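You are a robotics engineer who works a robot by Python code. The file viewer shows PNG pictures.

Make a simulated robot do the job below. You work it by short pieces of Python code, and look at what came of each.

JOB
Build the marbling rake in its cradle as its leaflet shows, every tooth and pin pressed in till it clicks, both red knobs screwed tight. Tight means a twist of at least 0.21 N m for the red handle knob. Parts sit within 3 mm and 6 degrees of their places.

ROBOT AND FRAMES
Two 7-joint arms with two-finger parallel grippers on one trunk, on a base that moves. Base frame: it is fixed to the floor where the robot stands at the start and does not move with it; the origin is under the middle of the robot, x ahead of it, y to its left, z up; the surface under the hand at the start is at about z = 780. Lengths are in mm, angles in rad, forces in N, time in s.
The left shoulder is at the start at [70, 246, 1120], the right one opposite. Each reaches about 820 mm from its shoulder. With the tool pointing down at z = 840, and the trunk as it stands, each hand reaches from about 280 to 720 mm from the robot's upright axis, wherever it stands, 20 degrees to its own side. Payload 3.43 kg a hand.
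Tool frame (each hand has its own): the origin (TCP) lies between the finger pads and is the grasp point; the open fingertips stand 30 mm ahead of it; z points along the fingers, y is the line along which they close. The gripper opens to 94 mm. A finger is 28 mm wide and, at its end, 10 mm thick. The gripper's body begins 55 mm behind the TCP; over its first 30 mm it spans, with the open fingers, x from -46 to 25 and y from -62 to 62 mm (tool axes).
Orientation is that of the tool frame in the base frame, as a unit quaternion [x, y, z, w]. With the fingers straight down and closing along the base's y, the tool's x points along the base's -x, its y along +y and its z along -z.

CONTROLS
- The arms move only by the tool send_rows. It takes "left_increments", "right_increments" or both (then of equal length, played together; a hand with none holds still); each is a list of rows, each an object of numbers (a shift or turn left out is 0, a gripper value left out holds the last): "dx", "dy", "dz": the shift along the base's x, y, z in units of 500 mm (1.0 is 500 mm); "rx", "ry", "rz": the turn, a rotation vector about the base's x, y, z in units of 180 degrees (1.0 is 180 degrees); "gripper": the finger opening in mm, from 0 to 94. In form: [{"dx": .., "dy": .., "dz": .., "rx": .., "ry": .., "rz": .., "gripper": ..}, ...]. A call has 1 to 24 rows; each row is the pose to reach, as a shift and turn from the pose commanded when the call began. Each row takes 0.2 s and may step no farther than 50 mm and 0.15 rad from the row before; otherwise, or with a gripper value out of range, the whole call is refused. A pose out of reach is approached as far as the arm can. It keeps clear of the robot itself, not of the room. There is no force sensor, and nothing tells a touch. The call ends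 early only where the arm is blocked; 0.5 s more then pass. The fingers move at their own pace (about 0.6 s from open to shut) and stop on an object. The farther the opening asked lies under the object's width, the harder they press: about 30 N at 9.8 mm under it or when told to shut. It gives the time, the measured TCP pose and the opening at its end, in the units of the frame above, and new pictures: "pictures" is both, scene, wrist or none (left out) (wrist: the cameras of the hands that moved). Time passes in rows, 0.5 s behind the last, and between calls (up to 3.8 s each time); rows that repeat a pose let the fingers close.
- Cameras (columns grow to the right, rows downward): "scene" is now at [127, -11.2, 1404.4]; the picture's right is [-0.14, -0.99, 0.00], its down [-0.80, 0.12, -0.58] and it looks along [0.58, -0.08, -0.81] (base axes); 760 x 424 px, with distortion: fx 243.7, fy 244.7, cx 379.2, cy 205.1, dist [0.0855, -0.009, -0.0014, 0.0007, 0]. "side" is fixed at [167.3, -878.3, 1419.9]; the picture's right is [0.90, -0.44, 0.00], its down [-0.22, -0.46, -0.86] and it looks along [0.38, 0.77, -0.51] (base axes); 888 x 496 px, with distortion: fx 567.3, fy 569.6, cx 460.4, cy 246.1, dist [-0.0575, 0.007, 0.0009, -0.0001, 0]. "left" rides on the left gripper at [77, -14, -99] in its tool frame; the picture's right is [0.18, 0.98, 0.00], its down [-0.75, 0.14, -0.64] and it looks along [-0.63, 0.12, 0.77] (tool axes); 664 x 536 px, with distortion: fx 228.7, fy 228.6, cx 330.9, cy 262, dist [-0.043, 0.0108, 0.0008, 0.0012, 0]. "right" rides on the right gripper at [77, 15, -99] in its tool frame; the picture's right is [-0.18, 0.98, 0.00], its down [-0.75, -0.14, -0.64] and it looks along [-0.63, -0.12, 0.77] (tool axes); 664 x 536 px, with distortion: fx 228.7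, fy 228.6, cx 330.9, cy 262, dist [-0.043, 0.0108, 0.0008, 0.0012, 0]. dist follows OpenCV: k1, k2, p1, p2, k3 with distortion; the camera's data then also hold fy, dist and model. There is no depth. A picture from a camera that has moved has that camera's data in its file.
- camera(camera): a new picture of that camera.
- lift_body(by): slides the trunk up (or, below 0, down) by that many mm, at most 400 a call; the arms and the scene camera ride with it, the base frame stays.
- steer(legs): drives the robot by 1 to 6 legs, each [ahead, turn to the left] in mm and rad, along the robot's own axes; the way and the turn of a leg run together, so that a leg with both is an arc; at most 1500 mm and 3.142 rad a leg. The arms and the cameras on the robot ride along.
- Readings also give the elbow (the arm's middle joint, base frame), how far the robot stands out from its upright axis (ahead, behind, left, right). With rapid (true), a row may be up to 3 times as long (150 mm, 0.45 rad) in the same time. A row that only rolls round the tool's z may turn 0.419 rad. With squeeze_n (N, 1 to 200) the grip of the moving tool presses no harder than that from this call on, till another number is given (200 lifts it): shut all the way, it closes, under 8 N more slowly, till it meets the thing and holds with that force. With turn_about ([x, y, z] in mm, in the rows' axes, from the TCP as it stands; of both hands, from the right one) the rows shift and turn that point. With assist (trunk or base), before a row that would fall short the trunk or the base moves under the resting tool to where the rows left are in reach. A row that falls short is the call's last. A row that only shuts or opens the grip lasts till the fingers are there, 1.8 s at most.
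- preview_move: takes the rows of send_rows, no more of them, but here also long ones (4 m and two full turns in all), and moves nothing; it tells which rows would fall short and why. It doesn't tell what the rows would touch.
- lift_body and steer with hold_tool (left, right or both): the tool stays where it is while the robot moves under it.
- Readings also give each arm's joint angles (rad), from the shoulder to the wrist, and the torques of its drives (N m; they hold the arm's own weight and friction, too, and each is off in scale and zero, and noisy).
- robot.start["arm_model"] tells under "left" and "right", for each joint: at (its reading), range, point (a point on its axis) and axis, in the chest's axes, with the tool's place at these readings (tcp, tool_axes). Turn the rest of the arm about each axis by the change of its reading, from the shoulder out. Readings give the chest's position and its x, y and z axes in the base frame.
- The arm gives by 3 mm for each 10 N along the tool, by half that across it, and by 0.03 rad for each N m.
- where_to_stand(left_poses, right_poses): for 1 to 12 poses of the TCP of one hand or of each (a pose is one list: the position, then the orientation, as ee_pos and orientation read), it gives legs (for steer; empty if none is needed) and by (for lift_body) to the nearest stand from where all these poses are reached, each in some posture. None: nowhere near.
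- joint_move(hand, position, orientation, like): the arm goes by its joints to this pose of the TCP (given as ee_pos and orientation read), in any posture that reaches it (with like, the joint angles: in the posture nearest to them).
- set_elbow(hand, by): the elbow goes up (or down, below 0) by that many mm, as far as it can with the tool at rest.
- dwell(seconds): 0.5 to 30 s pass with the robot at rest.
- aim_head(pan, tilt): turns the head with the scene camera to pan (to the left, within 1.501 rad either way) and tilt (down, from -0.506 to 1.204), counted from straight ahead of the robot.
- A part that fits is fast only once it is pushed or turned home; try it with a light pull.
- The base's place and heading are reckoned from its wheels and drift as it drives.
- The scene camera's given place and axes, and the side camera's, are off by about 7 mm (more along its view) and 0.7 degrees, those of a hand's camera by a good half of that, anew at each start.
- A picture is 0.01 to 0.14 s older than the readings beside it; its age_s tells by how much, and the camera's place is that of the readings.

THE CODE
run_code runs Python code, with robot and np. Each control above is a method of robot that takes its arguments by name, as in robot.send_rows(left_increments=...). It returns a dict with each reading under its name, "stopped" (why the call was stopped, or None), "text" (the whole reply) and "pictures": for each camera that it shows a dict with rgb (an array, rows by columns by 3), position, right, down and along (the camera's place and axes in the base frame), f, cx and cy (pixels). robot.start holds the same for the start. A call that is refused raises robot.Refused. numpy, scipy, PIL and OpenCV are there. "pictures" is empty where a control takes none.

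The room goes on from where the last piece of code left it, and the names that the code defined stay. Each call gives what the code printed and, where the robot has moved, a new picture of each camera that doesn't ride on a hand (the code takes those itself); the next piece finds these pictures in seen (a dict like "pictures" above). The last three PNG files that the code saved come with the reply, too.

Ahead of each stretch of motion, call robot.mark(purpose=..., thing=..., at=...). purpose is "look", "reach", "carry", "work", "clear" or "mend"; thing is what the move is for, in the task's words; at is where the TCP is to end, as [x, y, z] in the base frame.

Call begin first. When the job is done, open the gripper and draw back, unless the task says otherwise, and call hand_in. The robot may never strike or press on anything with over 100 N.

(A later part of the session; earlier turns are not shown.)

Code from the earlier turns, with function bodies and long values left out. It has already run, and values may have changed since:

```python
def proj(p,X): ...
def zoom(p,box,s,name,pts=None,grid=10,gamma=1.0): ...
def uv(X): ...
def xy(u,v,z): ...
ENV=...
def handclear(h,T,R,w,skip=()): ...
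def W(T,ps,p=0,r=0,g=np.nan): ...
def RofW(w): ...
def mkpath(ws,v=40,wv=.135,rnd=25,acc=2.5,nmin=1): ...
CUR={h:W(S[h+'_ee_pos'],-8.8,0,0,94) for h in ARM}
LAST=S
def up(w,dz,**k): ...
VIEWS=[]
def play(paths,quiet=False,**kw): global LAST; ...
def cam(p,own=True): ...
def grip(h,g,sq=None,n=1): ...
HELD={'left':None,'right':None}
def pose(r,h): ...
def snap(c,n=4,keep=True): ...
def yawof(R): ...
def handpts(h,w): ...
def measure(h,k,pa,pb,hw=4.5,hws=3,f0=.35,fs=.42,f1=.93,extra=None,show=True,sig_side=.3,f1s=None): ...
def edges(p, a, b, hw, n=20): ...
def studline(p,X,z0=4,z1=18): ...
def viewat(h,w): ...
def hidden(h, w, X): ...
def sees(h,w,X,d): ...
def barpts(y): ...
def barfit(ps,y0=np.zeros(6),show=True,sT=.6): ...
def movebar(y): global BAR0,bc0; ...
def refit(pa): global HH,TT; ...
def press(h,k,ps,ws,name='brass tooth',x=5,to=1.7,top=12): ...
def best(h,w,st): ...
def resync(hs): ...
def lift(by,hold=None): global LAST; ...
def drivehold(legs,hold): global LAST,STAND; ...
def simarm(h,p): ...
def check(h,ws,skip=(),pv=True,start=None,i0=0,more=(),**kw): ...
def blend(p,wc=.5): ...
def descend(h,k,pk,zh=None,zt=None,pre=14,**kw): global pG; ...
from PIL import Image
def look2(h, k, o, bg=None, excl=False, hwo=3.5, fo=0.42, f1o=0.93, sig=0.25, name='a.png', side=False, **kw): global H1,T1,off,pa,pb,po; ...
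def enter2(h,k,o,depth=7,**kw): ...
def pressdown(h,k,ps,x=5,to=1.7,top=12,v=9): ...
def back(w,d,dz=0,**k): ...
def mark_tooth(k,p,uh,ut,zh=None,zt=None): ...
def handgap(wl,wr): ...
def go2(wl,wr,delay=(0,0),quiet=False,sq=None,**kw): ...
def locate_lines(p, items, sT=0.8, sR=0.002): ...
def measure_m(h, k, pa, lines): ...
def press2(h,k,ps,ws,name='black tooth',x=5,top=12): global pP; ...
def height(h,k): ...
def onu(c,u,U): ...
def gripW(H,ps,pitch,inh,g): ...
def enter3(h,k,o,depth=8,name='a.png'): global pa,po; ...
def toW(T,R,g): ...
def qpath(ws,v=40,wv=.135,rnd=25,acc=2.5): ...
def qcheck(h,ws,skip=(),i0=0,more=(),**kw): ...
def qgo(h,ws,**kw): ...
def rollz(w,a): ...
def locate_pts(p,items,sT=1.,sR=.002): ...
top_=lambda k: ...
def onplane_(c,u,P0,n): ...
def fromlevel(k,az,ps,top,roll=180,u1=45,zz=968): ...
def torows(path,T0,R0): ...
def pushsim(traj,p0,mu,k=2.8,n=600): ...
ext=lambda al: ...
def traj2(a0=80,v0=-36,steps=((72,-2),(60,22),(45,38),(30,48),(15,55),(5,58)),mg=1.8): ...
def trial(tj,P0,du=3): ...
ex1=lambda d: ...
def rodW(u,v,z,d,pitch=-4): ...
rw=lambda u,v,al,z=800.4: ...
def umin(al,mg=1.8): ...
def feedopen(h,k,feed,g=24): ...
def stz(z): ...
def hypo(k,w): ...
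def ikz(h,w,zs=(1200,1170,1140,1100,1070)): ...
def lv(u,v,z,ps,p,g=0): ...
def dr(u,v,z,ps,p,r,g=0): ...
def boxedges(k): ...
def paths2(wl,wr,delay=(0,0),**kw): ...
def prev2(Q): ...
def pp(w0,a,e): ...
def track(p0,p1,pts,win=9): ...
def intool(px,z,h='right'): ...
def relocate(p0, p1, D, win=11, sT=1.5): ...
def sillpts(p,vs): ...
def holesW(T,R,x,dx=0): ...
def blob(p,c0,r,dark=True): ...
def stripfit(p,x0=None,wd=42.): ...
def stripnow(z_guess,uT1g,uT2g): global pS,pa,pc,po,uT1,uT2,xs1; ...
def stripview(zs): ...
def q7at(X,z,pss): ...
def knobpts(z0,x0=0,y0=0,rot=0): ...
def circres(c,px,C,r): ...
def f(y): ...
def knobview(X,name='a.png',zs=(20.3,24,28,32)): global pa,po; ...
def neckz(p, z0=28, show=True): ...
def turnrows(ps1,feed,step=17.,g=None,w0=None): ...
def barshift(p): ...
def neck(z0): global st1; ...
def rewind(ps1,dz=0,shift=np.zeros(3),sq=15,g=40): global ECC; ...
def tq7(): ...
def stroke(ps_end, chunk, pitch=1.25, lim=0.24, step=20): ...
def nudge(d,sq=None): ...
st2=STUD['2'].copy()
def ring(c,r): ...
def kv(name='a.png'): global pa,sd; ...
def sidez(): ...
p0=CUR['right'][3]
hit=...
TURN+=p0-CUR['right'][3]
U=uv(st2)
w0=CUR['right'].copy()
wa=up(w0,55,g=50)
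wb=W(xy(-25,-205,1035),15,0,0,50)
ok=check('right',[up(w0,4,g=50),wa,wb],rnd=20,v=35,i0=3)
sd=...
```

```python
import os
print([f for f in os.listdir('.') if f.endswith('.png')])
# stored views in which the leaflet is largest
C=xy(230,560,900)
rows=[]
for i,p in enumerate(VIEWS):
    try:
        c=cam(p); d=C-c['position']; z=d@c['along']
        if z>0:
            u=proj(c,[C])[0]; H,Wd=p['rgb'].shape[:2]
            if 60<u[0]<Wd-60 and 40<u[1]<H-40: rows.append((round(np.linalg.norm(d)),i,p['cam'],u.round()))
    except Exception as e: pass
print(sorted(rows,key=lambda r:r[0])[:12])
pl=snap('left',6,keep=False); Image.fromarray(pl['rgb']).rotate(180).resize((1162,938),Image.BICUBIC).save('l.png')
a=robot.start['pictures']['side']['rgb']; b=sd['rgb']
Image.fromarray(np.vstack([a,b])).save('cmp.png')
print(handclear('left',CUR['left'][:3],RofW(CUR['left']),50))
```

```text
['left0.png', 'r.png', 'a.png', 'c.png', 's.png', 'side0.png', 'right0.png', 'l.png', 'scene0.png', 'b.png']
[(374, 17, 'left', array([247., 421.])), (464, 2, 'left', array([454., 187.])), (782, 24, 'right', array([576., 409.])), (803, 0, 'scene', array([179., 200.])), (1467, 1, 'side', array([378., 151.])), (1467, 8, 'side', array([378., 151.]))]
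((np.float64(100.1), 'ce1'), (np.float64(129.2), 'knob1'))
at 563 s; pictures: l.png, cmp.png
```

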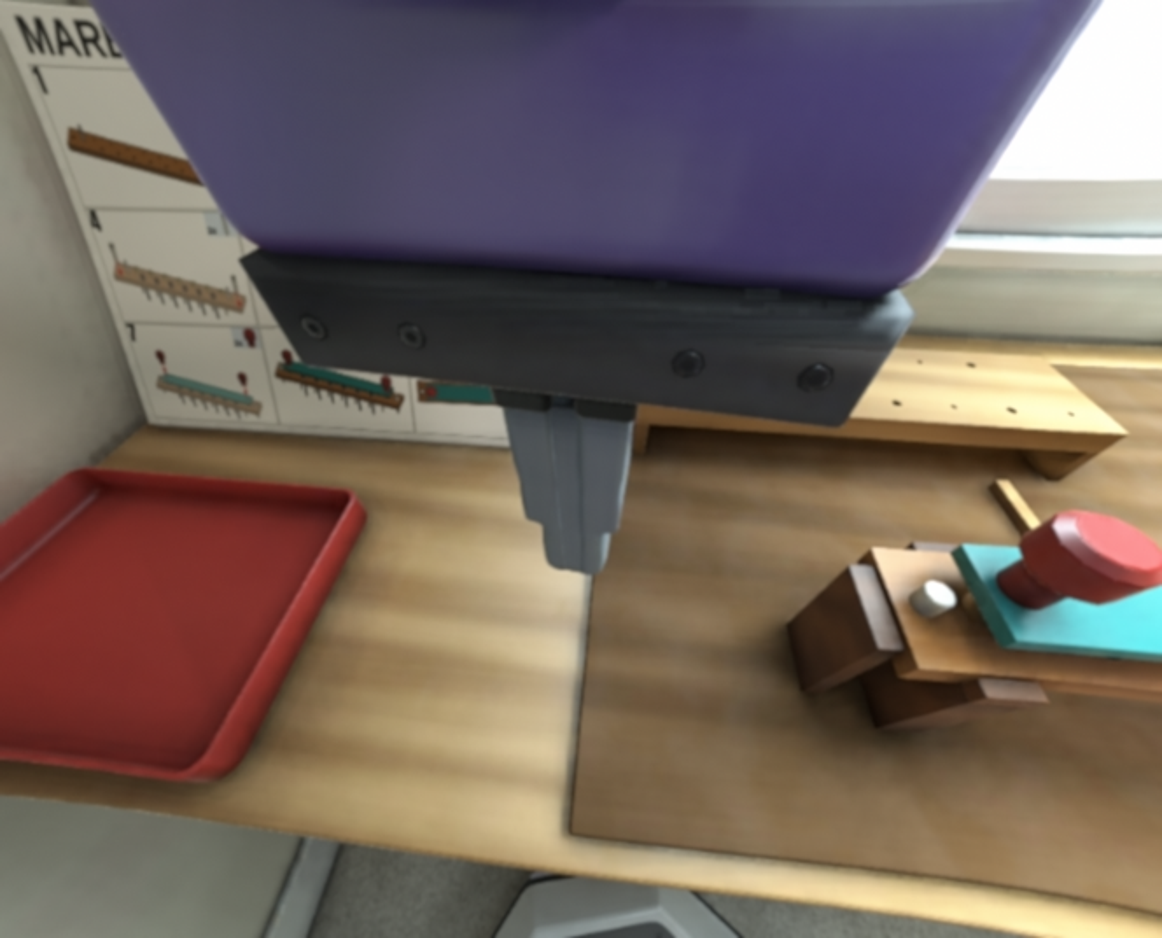

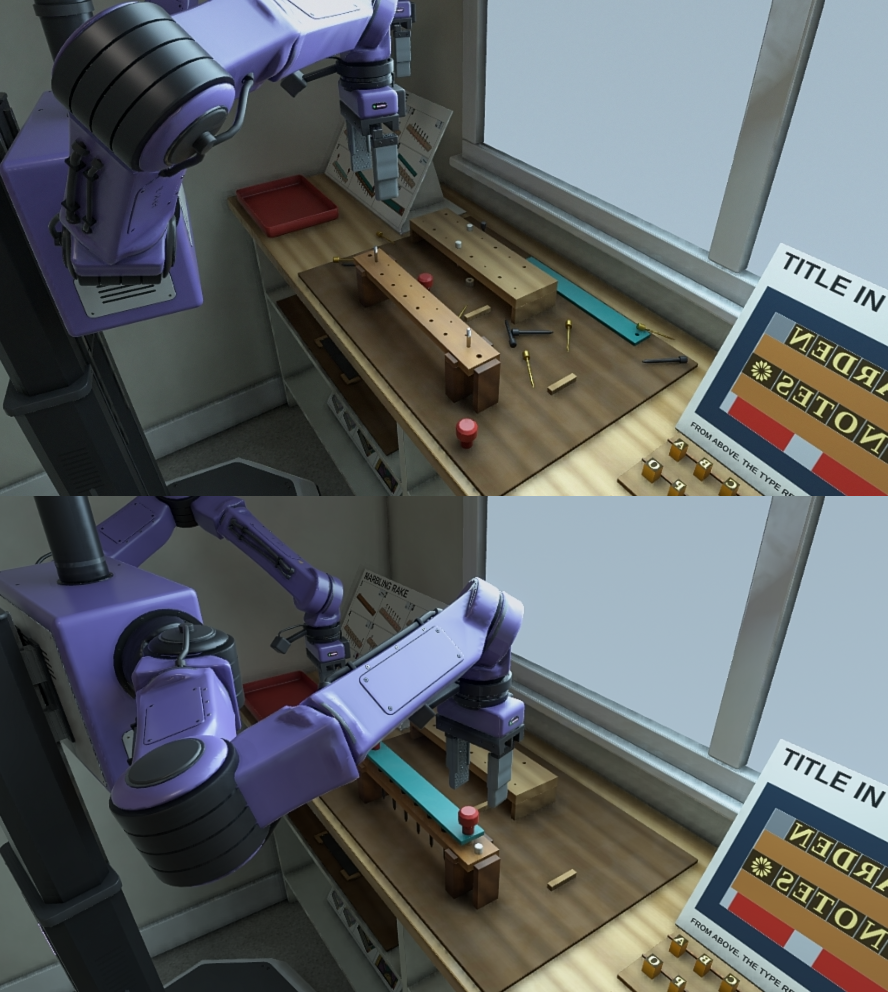

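```python
robot.mark(purpose='clear',thing='marbling rake',at=[float(x) for x in CUR['left'][:3]])
grip('left',50)
sc=snap('scene',6,keep=False); zoom(sc,(370,165,610,305),5,'c.png',grid=0,gamma=.8)
```

```text
t=563.6 left T=[387.51 147.55 943.9 ] err=[ 0.1  -0.94  0.9 ] rot=[0.11 0.   0.22] w=50.4 q=[ 2.1   0.19  1.01  1.83 -0.78 -1.24  1.39] elb=[-153.  572. 1285.] chest=1154.9
at 564 s; pictures: scene, side, c.png
```

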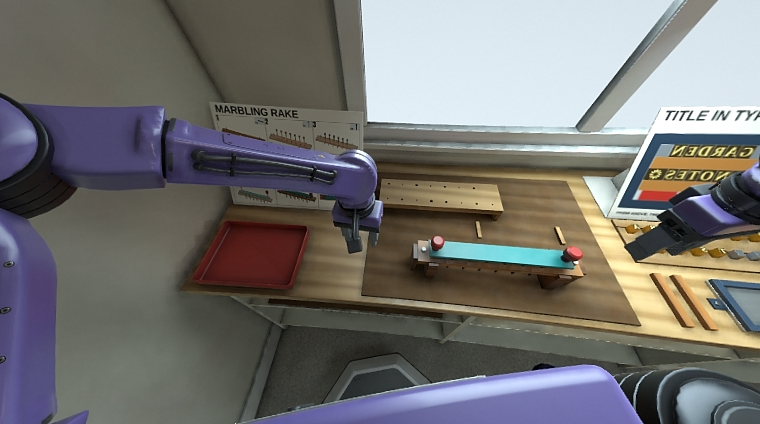

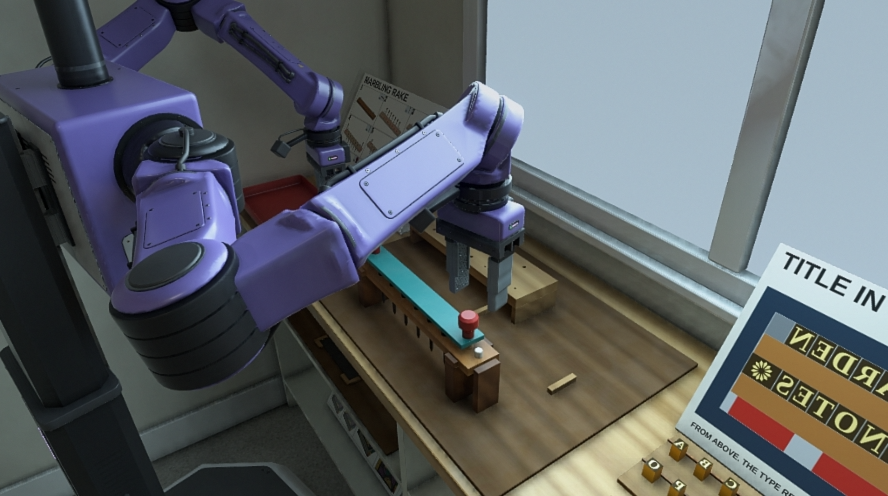

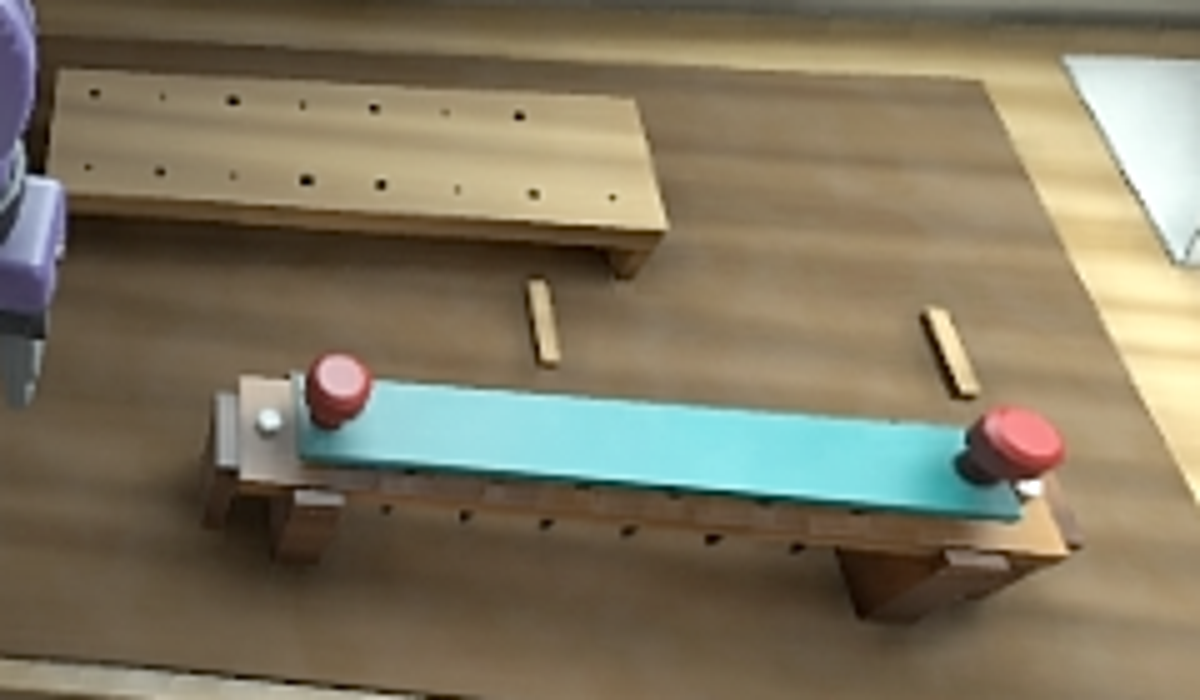

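Request:
hand_in()

```text
Handed in.
```

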